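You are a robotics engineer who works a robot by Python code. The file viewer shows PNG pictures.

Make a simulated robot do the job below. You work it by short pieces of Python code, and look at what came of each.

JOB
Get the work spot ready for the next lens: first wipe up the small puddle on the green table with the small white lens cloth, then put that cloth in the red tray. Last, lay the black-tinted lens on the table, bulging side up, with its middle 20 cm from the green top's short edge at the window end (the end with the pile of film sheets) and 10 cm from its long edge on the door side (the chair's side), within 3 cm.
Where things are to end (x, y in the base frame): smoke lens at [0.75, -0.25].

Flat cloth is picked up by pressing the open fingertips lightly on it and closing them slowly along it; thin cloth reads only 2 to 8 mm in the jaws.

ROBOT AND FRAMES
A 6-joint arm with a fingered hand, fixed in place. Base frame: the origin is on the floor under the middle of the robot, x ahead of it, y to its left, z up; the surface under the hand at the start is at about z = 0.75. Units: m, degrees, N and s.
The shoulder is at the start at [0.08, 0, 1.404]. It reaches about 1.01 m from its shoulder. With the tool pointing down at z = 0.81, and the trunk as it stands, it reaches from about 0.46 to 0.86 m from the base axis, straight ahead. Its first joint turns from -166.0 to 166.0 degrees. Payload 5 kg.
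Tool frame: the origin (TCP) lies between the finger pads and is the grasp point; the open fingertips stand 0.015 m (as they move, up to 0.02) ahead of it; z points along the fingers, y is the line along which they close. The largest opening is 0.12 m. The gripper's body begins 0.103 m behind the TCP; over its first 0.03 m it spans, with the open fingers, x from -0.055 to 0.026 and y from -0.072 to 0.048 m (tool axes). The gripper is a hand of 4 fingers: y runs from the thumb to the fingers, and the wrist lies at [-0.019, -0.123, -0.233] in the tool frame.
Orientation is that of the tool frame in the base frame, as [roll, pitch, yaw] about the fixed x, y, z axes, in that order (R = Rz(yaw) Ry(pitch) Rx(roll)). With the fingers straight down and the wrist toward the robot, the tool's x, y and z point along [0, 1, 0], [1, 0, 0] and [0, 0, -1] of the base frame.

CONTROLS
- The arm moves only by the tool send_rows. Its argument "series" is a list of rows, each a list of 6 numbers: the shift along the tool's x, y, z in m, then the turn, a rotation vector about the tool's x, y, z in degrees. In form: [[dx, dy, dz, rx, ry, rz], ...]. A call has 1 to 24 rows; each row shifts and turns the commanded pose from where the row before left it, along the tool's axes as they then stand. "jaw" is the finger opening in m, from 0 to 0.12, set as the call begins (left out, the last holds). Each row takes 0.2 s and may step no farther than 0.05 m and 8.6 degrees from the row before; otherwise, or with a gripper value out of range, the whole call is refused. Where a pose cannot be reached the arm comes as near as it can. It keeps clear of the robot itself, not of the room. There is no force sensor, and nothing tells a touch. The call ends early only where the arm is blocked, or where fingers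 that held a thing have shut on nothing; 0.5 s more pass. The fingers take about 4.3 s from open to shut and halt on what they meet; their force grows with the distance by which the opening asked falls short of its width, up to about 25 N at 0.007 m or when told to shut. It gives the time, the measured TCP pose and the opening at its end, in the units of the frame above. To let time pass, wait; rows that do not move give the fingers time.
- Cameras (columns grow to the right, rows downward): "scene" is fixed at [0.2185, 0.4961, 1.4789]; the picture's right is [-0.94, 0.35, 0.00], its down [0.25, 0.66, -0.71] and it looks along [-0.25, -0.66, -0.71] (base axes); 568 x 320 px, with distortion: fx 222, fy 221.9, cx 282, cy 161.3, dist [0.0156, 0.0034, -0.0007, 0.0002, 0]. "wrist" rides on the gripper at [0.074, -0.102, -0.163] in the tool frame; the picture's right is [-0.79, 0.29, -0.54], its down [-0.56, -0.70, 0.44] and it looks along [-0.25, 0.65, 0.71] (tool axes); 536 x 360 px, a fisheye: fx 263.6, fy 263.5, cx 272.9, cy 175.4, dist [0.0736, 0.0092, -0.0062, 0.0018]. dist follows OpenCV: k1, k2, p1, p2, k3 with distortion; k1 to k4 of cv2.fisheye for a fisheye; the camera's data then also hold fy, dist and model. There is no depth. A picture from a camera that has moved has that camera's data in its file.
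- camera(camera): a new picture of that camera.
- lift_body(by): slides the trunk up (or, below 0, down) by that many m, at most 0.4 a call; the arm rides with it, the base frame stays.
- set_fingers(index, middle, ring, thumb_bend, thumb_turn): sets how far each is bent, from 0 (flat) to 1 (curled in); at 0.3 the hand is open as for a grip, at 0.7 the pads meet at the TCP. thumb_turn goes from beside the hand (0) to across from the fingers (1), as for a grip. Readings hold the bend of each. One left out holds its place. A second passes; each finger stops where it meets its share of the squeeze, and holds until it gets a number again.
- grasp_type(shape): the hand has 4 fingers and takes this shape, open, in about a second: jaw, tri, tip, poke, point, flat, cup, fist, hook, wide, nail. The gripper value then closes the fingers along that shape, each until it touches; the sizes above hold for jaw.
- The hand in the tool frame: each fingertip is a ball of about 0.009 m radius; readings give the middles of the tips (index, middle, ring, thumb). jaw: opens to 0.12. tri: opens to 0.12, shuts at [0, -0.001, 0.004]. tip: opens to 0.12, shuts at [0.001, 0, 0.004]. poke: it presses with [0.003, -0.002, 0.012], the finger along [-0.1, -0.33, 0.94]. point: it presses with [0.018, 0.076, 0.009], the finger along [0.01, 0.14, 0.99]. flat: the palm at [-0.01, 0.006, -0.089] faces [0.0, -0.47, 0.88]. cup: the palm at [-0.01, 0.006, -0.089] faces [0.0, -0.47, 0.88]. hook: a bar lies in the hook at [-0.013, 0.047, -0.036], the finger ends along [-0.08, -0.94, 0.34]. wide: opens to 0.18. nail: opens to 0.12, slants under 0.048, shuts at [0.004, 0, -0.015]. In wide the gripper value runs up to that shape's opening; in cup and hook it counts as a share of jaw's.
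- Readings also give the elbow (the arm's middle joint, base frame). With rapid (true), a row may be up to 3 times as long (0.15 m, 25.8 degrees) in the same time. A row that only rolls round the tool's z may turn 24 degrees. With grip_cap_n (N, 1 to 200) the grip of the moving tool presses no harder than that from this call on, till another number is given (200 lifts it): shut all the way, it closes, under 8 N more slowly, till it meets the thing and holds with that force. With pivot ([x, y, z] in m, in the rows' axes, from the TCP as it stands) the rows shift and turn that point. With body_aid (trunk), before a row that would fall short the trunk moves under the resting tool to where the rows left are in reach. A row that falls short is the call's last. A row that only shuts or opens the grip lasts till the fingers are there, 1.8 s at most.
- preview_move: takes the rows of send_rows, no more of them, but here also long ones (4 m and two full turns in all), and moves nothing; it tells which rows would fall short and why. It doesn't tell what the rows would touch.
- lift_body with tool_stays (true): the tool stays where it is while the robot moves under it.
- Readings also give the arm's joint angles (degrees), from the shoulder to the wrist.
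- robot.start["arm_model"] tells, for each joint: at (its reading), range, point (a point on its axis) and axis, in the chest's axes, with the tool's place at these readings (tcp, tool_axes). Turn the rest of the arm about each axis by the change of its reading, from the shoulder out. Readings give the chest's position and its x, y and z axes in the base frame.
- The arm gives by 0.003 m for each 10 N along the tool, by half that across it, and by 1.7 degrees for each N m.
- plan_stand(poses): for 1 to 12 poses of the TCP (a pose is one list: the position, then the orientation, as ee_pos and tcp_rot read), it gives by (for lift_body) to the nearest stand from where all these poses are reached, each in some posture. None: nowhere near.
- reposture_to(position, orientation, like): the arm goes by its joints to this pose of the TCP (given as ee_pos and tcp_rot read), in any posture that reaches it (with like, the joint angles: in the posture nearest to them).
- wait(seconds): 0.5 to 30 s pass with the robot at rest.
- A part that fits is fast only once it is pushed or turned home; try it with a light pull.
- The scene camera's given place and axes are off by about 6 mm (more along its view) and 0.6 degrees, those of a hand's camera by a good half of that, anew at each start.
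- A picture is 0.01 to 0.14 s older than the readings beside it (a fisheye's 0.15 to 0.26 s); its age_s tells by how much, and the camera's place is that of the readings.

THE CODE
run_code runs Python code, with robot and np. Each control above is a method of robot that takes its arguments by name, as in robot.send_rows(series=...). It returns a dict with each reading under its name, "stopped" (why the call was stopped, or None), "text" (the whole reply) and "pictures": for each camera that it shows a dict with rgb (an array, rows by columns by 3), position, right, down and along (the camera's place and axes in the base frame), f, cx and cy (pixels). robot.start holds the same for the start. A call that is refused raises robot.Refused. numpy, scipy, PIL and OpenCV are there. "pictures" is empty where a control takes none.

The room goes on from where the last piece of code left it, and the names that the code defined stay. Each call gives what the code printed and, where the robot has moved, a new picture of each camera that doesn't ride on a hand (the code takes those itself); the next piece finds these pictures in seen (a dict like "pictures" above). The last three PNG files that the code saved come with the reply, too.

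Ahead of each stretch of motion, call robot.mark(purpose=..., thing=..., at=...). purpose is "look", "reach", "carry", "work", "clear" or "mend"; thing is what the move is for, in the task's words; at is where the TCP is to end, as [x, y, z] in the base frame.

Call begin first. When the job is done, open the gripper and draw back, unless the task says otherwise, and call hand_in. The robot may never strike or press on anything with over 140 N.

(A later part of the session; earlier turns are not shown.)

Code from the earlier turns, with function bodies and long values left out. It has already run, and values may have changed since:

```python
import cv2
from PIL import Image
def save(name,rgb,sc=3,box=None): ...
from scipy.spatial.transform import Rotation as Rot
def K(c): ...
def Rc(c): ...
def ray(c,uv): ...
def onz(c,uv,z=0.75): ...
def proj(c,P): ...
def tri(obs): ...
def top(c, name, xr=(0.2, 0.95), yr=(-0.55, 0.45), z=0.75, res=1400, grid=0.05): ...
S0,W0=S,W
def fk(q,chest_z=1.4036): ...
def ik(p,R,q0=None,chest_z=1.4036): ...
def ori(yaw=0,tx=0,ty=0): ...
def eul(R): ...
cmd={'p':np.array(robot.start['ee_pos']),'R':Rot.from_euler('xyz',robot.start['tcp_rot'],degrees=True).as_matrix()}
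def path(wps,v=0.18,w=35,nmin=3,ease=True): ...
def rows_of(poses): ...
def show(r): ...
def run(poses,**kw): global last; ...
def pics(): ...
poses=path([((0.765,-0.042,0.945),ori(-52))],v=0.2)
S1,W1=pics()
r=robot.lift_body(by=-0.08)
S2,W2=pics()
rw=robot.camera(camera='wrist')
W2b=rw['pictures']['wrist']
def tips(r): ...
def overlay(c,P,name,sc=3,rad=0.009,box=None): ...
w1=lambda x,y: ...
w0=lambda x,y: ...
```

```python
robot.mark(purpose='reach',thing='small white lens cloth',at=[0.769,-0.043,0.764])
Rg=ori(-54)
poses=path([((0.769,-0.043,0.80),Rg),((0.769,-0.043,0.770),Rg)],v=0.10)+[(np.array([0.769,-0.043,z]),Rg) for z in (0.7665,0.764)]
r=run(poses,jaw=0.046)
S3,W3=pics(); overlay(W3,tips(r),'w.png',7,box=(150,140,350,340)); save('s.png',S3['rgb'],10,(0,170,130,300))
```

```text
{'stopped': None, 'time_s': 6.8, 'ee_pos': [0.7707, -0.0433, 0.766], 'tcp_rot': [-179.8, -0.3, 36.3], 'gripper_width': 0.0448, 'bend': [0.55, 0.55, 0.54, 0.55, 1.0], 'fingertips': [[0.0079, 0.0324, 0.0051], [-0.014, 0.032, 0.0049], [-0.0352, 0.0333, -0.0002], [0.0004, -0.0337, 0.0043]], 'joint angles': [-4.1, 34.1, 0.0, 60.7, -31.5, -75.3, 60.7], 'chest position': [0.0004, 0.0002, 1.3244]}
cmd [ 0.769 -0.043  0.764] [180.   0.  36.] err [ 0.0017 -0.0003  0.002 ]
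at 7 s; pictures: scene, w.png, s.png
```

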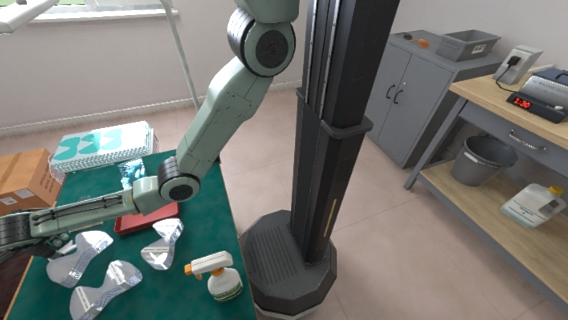

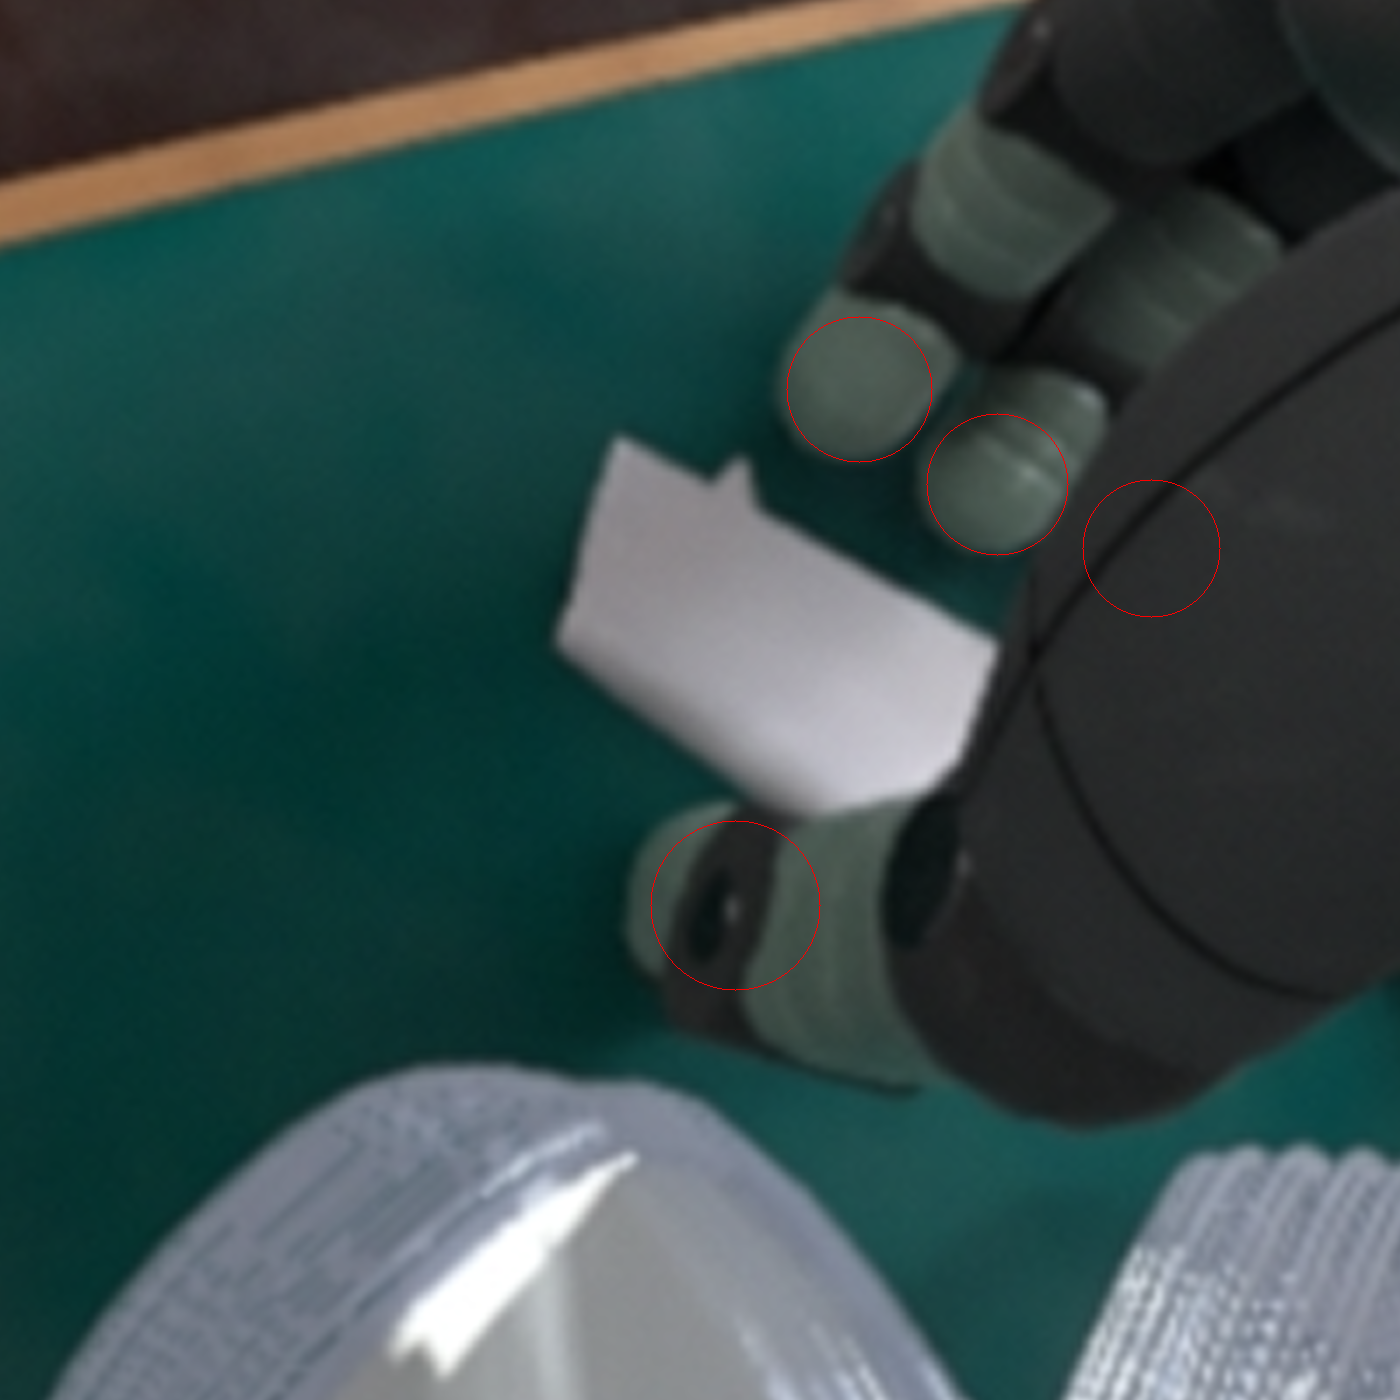

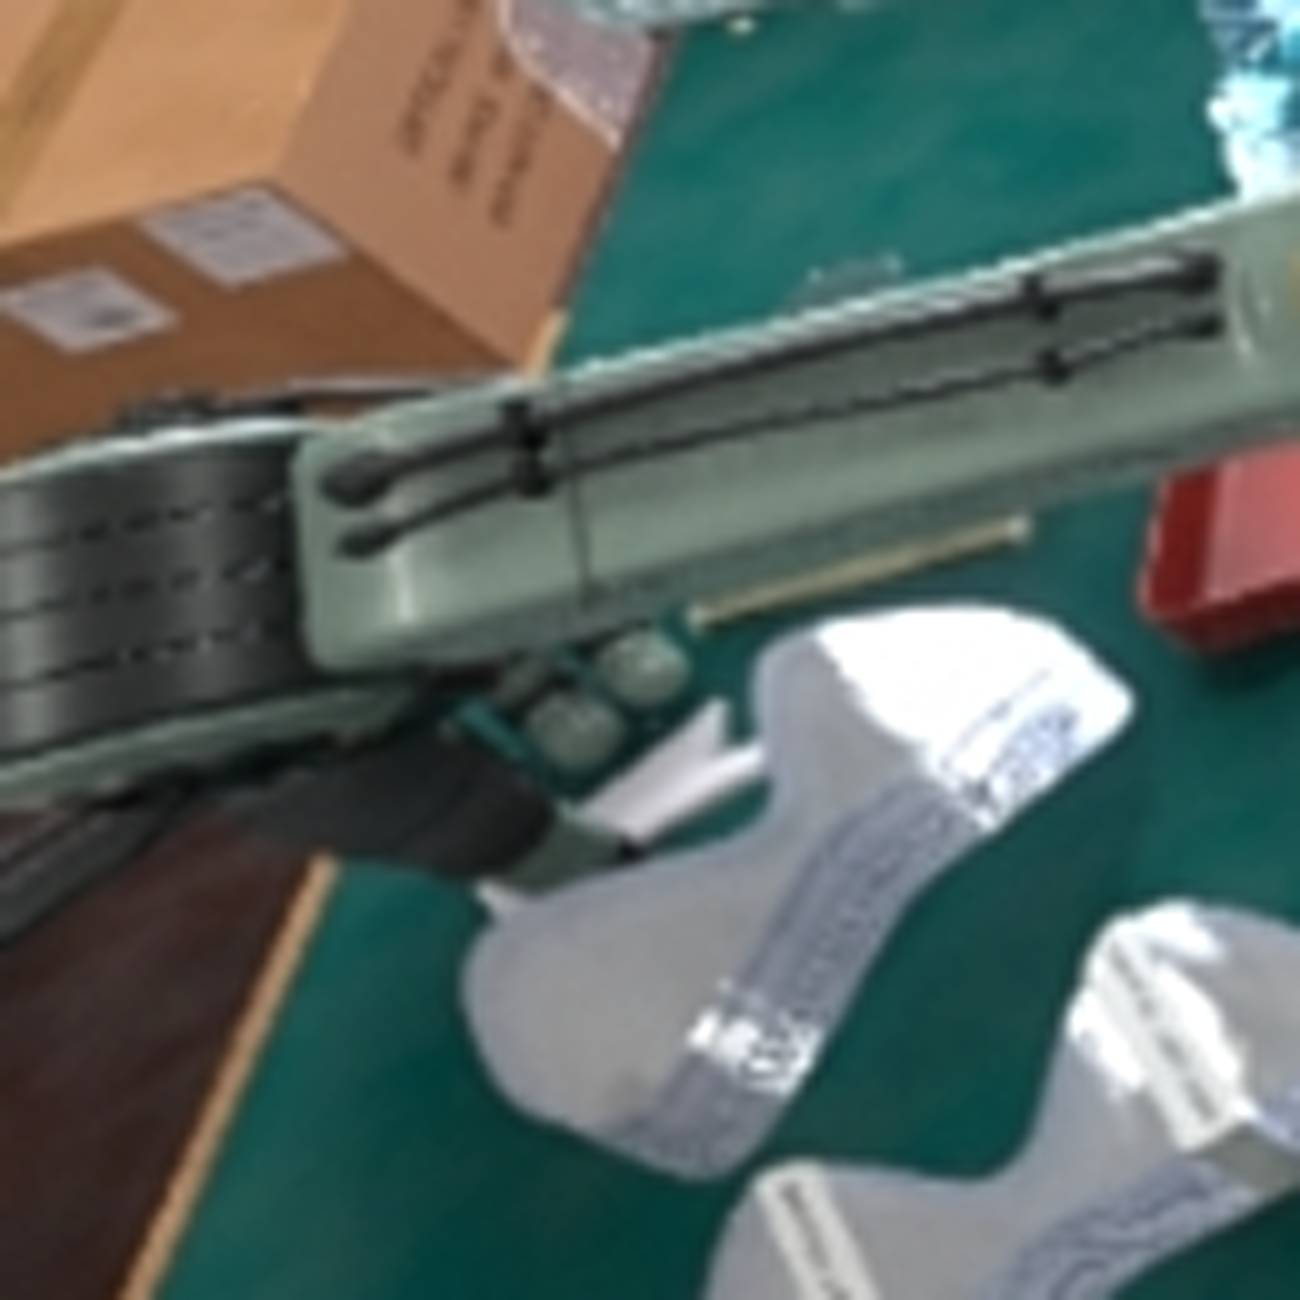

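```python
w3=lambda x,y:(150+x/7-.5,140+y/7-.5)
print(tri([(W3,w3(620,435)),(W1,w1(628,120)),(W0,w0(668,425))]))
print(tri([(W3,w3(746,456)),(W1,w1(728,137)),(W0,w0(697,463))]))
print(tri([(W3,w3(555,640)),(W1,w1(553,280)),(W0,w0(592,385))]))
print(onz(W3,[w3(746,456)],0.751),onz(W1,[w1(728,137)],0.751))
p=np.array([0.769,-0.043,0.763])
r=run([(p,Rg)]*9,jaw=0.0)
S4,W4=pics(); overlay(W4,tips(r),'w.png',7,box=(150,140,350,340)); save('s.png',S4['rgb'],10,(0,170,130,300))
```

```text
(array([ 0.8043, -0.0348,  0.7534]), [0.0015051470206336648, 0.0028055210860999887, 0.0022506755309324535])
(array([ 0.7964, -0.0489,  0.754 ]), [0.0016331148724553078, 0.0025843003375505625, 0.0019591639548687694])
(array([ 0.7862, -0.0135,  0.7598]), [0.002434955679967256, 0.00190020856226961, 0.0006606064061925829])
[[ 0.7954 -0.0521  0.751 ]] [[ 0.7992 -0.051   0.751 ]]
{'stopped': None, 'time_s': 9.2, 'ee_pos': [0.7711, -0.0431, 0.7661], 'tcp_rot': [-179.9, -0.3, 36.3], 'gripper_width': 0.0, 'bend': [0.69, 0.71, 0.71, 0.7, 1.0], 'fingertips': [[0.0085, 0.0061, 0.006], [-0.0138, 0.004, 0.0048], [-0.0359, 0.0015, 0.0016], [-0.0005, -0.011, 0.0042]], 'joint angles': [-4.1, 34.2, 0.0, 60.6, -31.5, -75.1, 60.7], 'chest position': [0.0001, 0.0002, 1.3243]}
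cmd [ 0.769 -0.043  0.763] [180.   0.  36.] err [ 0.0021 -0.0001  0.0031]
at 10 s; pictures: scene, w.png, s.png
```

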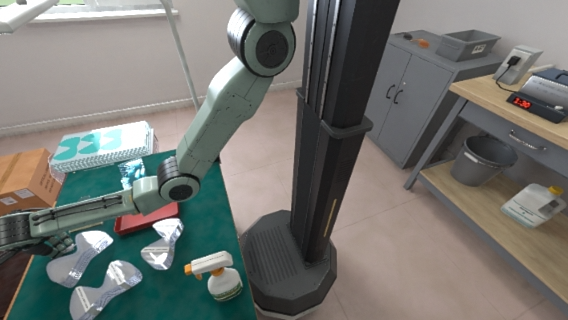

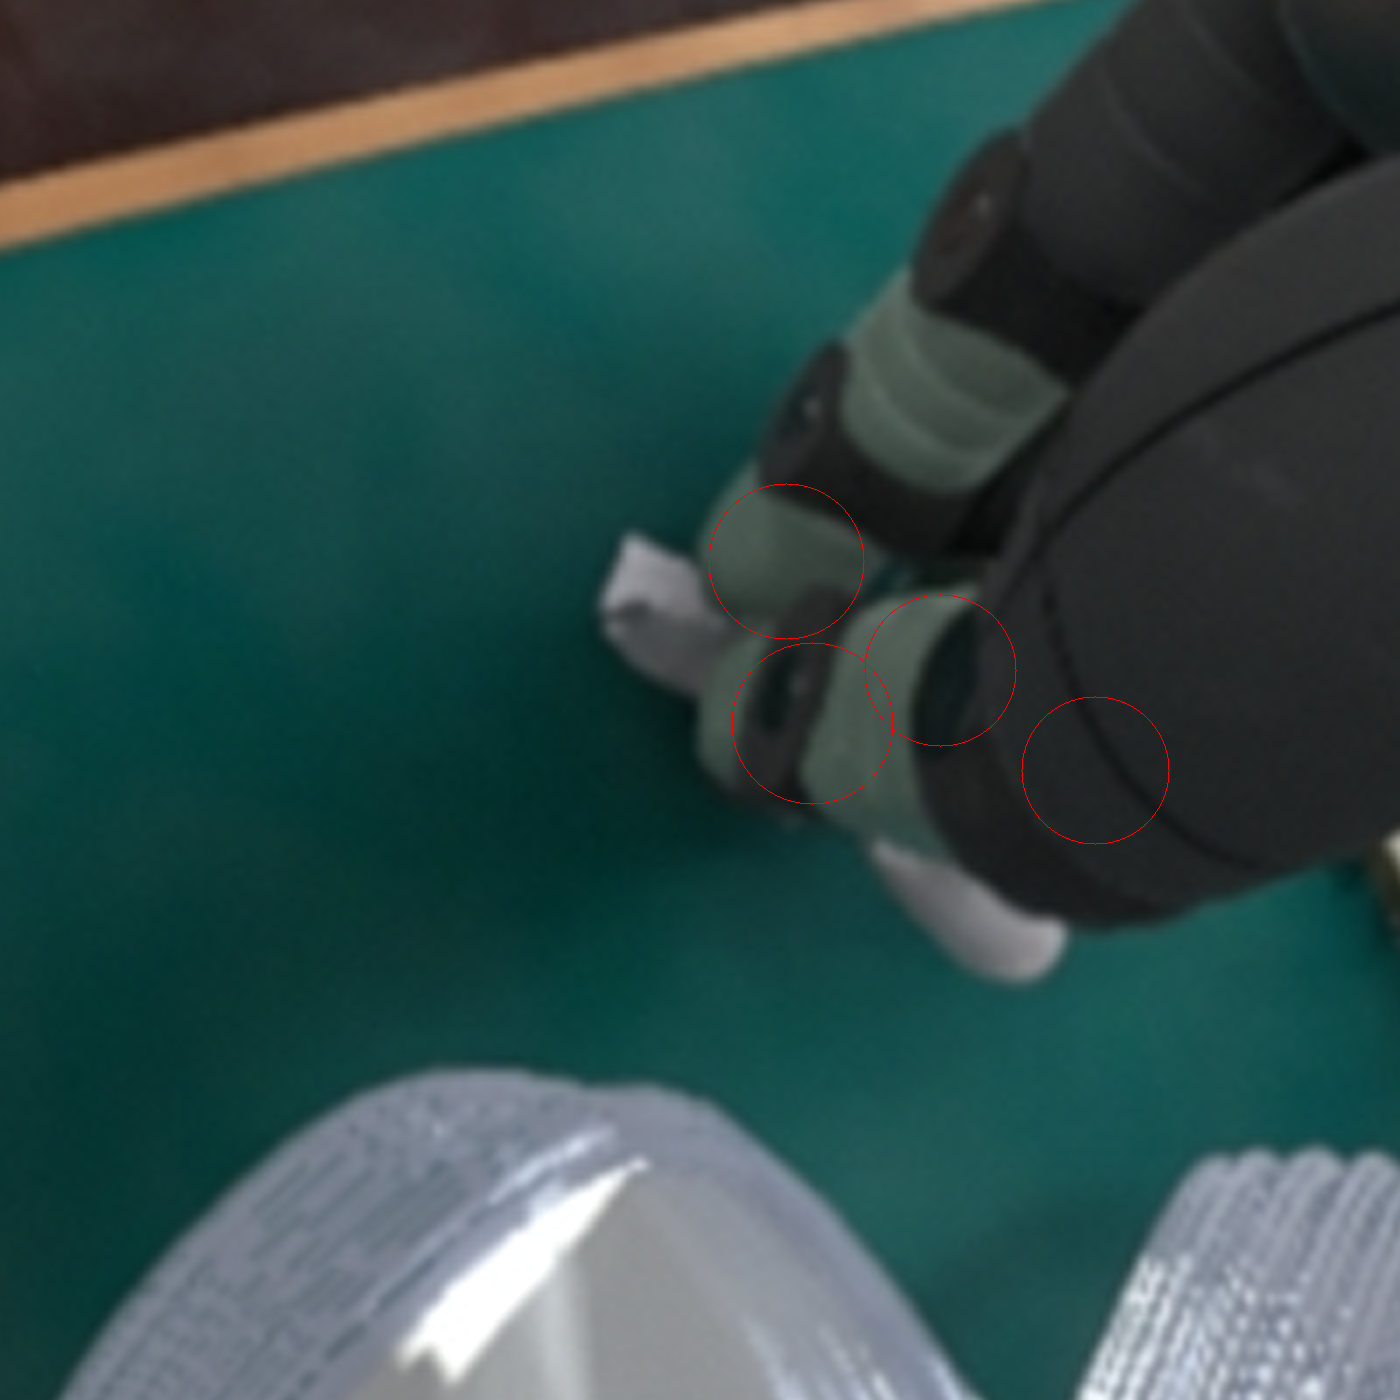

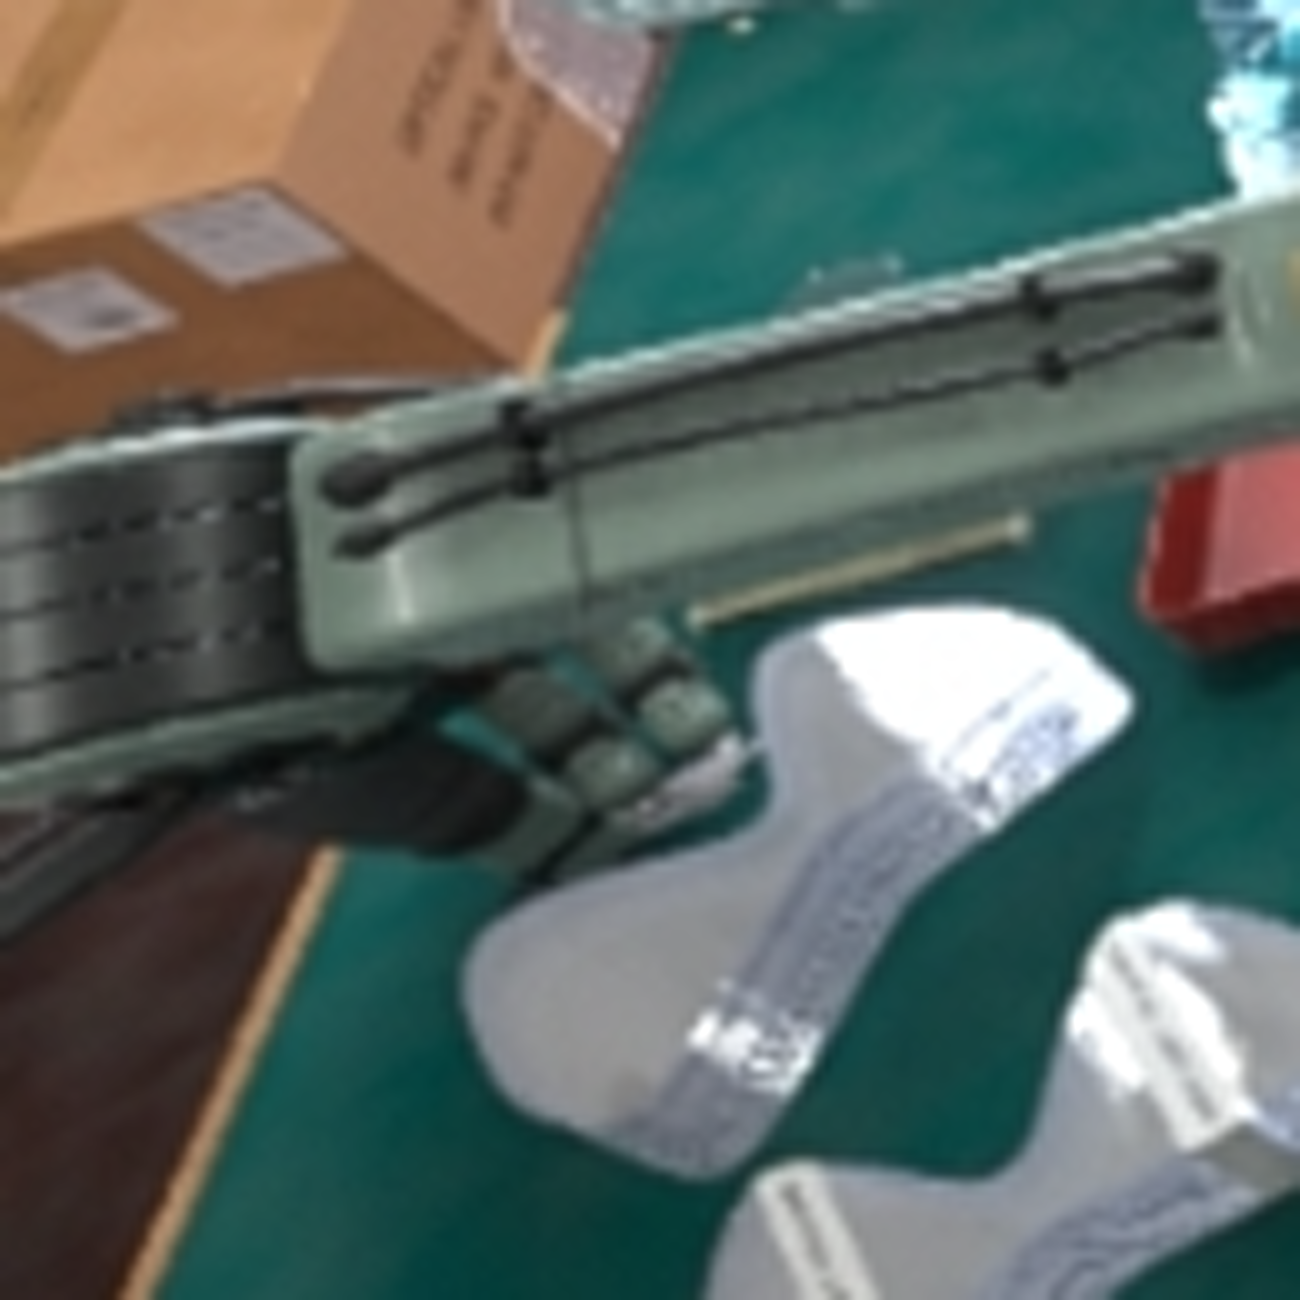

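```python
robot.mark(purpose='carry',thing='small white lens cloth',at=[0.76,-0.235,0.77])
poses=path([((0.769,-0.044,0.785),Rg),((0.771,-0.065,0.812),ori(-52))],v=0.07)
r=run(poses)
S5,W5=pics(); overlay(W5,tips(r),'w.png',7,box=(150,140,350,340)); save('s.png',S5['rgb'],10,(0,170,130,300))
```

```text
{'stopped': None, 'time_s': 11.5, 'ee_pos': [0.7721, -0.0657, 0.8124], 'tcp_rot': [-179.9, -0.1, 38.1], 'gripper_width': 0.0, 'bend': [0.69, 0.71, 0.71, 0.7, 1.0], 'fingertips': [[0.0101, 0.0044, 0.0051], [-0.0145, 0.0024, 0.005], [-0.0351, 0.0018, 0.001], [-0.0004, -0.0099, 0.0037]], 'joint angles': [-1.7, 34.2, 0.0, 68.4, -29.4, -80.0, 53.0], 'chest position': [0.0005, 0.0003, 1.3243]}
cmd [ 0.771 -0.065  0.812] [180.   0.  38.] err [ 0.0011 -0.0007  0.0004]
at 12 s; pictures: scene, w.png, s.png
```

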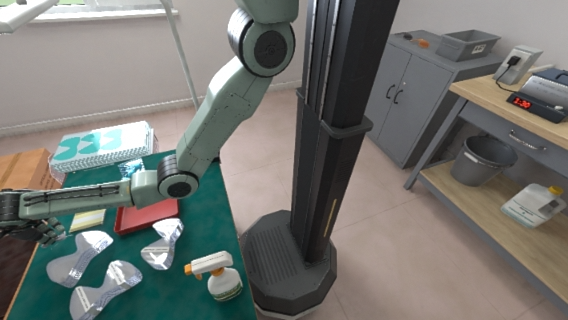

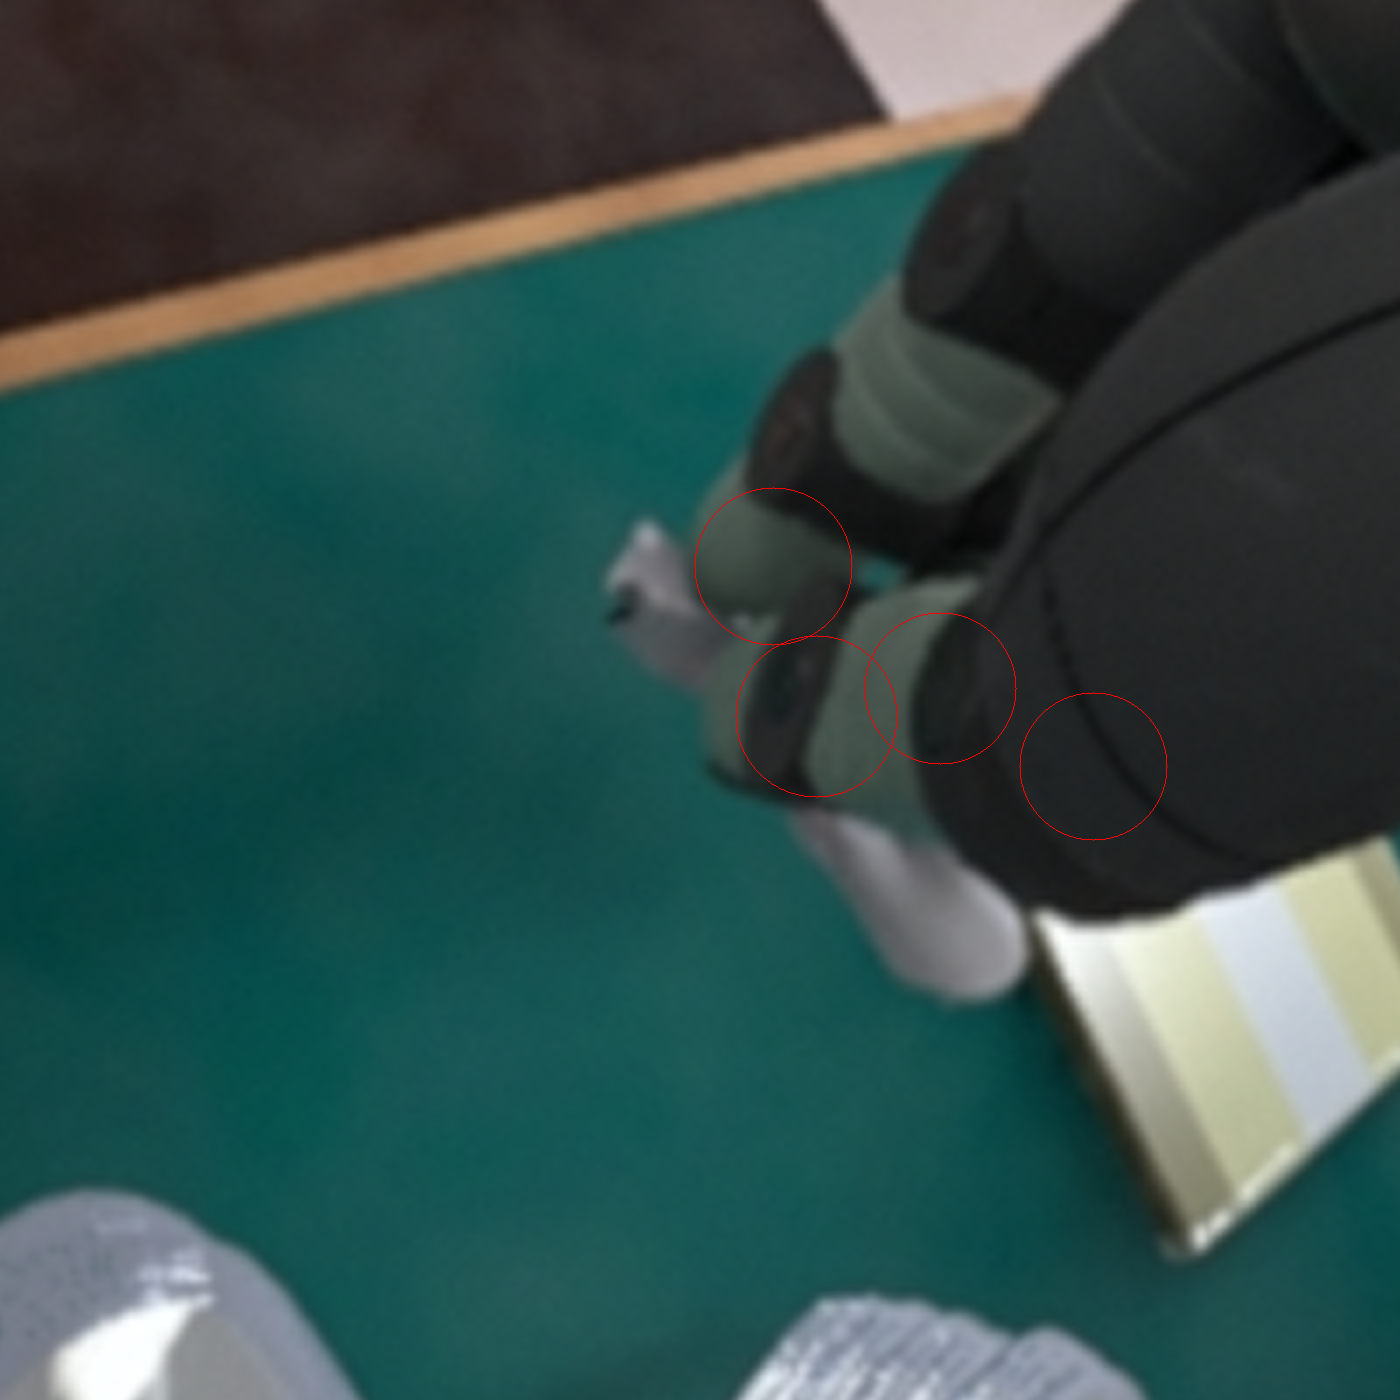

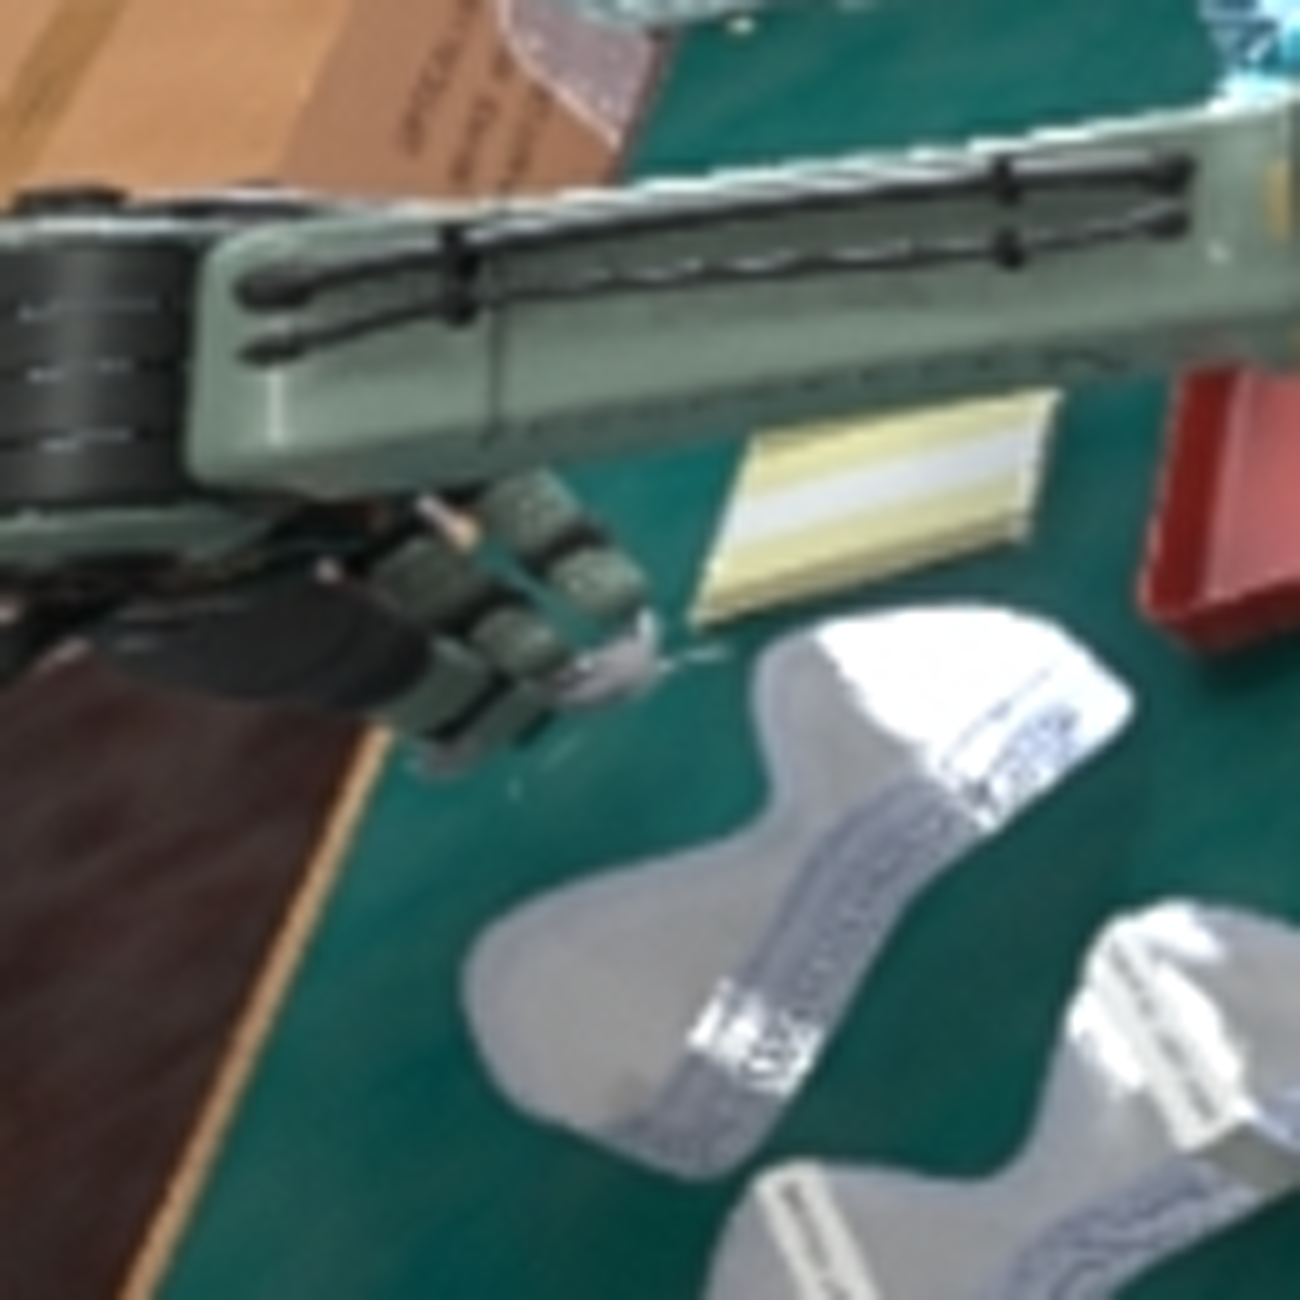

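```python
Rw=ori(-15)
robot.mark(purpose='carry',thing='small white lens cloth',at=[0.80,-0.25,0.766])
poses=path([((0.79,-0.20,0.808),ori(-22)),((0.80,-0.247,0.785),Rw),((0.80,-0.25,0.769),Rw)],v=0.12)+[(np.array([0.799,-0.25,0.766]),Rw)]
print(robot.preview_move(series=rows_of(poses))['text'])
r=run(poses)
S6,W6=pics(); overlay(W6,tips(r),'w.png',6,box=(130,140,370,360)); save('s.png',S6['rgb'],10,(10,130,140,260))
```

```text
every row is in reach
fingertips at the last pose, as now bent (base frame): [[0.808, -0.243, 0.76], [0.8, -0.265, 0.761], [0.793, -0.285, 0.765], [0.791, -0.248, 0.762]]
{'stopped': None, 'time_s': 14.9, 'ee_pos': [0.7993, -0.2508, 0.7669], 'tcp_rot': [179.7, 0.0, 75.1], 'gripper_width': 0.0, 'bend': [0.69, 0.71, 0.71, 0.7, 1.0], 'fingertips': [[0.0101, 0.0044, 0.0051], [-0.0145, 0.0024, 0.005], [-0.0351, 0.0018, 0.001], [-0.0001, -0.0094, 0.0041]], 'joint angles': [21.8, 42.2, 0.0, 46.0, 5.4, -51.2, -8.9], 'chest position': [0.0003, 0.0002, 1.3244]}
cmd [ 0.799 -0.25   0.766] [180.   0.  75.] err [ 0.0003 -0.0008  0.0009]
at 15 s; pictures: scene, w.png, s.png
```

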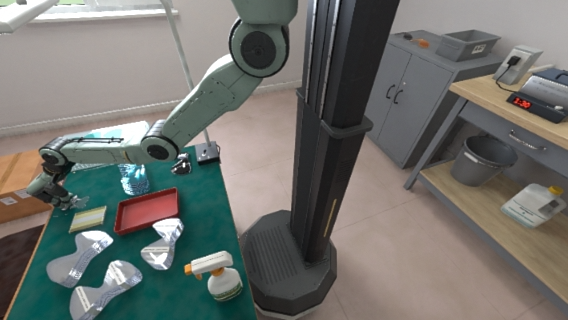

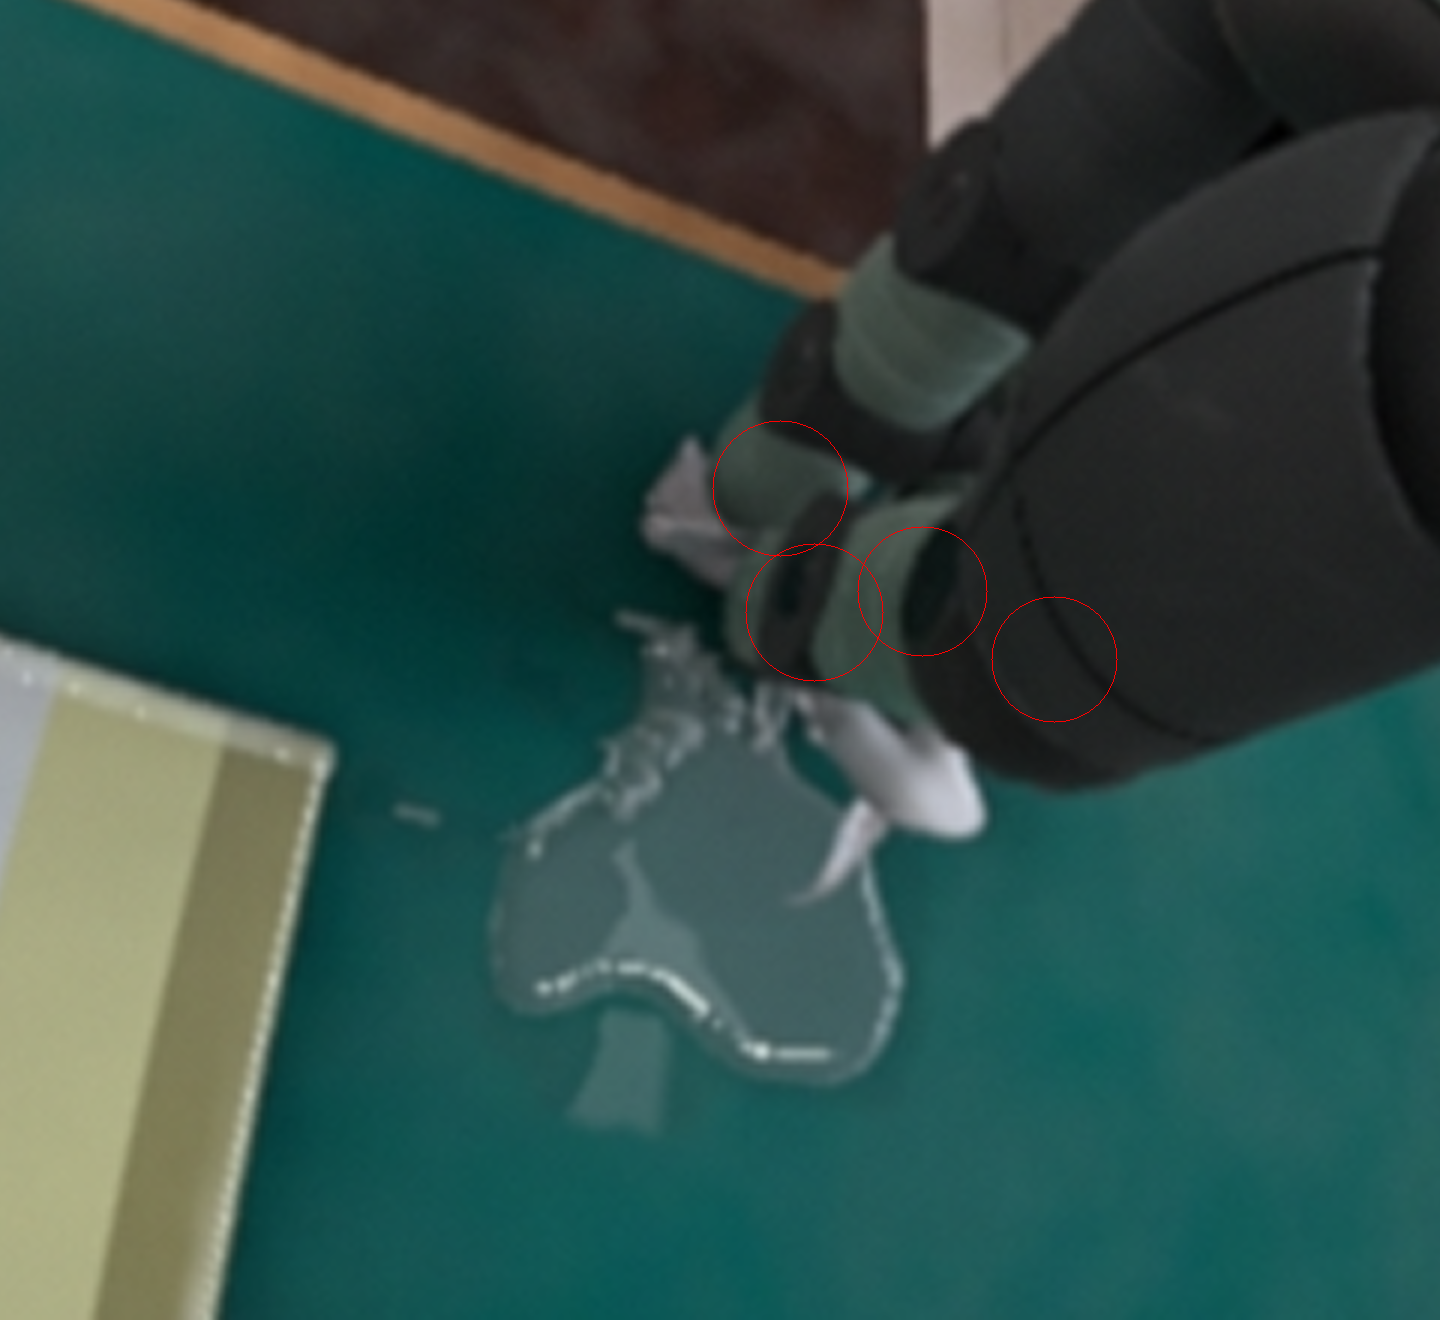

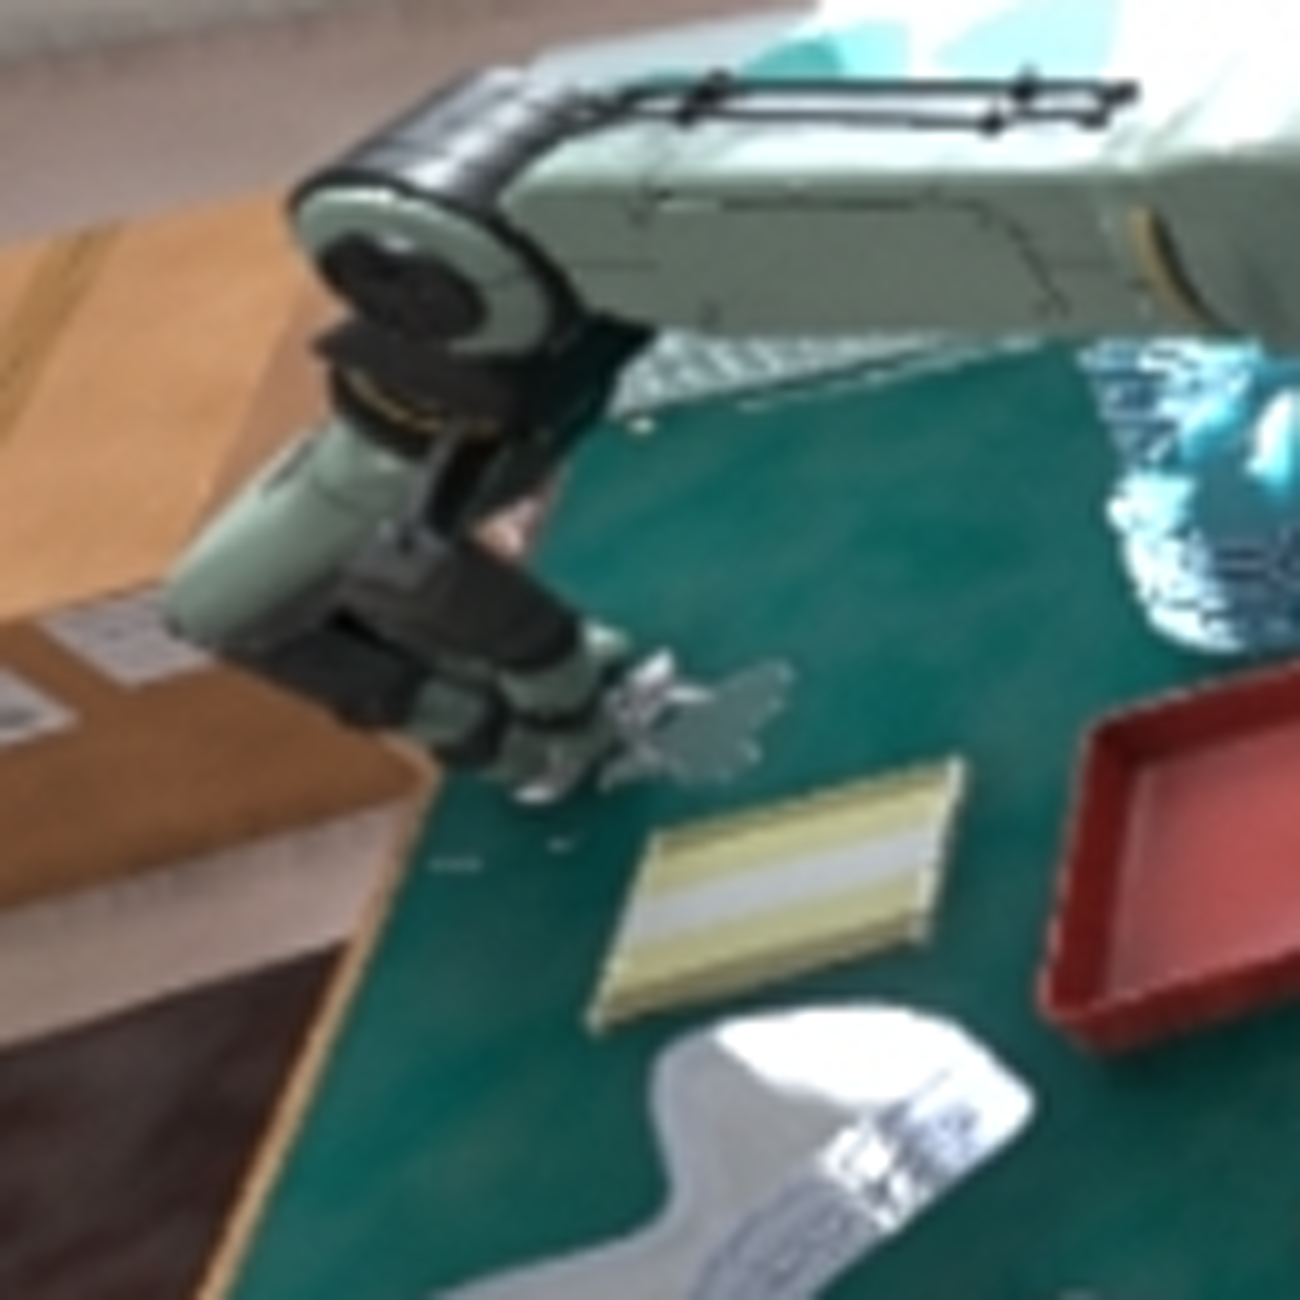

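```python
top(W6,'t0.png',(0.66,0.87),(-0.34,-0.16),res=5000,grid=0.02)
robot.mark(purpose='work',thing='puddle',at=[0.805,-0.238,0.766])
zw=0.7655
poses=path([((0.785,-0.245,zw),Rw),((0.728,-0.247,zw),Rw)],v=0.04)
p0,Rr=cmd['p'].copy(),cmd['R']; cmd['p']=poses[-1][0]
poses+=path([((0.735,-0.238,zw),Rw),((0.805,-0.238,zw),Rw)],v=0.045)
cmd['p']=p0; print(len(poses))
r=run(poses)
S7,W7=pics(); top(W7,'t1.png',(0.66,0.87),(-0.34,-0.16),res=5000,grid=0.02); save('s.png',S7['rgb'],10,(10,130,140,260))
```

```text
23
{'stopped': None, 'time_s': 20.0, 'ee_pos': [0.8053, -0.2382, 0.7662], 'tcp_rot': [179.9, 0.0, 75.2], 'gripper_width': 0.0, 'bend': [0.69, 0.71, 0.71, 0.7, 1.0], 'fingertips': [[0.0101, 0.0044, 0.0051], [-0.0145, 0.0024, 0.005], [-0.0351, 0.0018, 0.001], [-0.0001, -0.0094, 0.0041]], 'joint angles': [20.6, 42.6, 0.0, 45.0, 4.5, -50.8, -7.4], 'chest position': [0.0003, 0.0001, 1.3243]}
cmd [ 0.805  -0.238   0.7655] [180.   0.  75.] err [ 0.0003 -0.0002  0.0007]
at 20 s; pictures: scene, t0.png, t1.png, s.png
```

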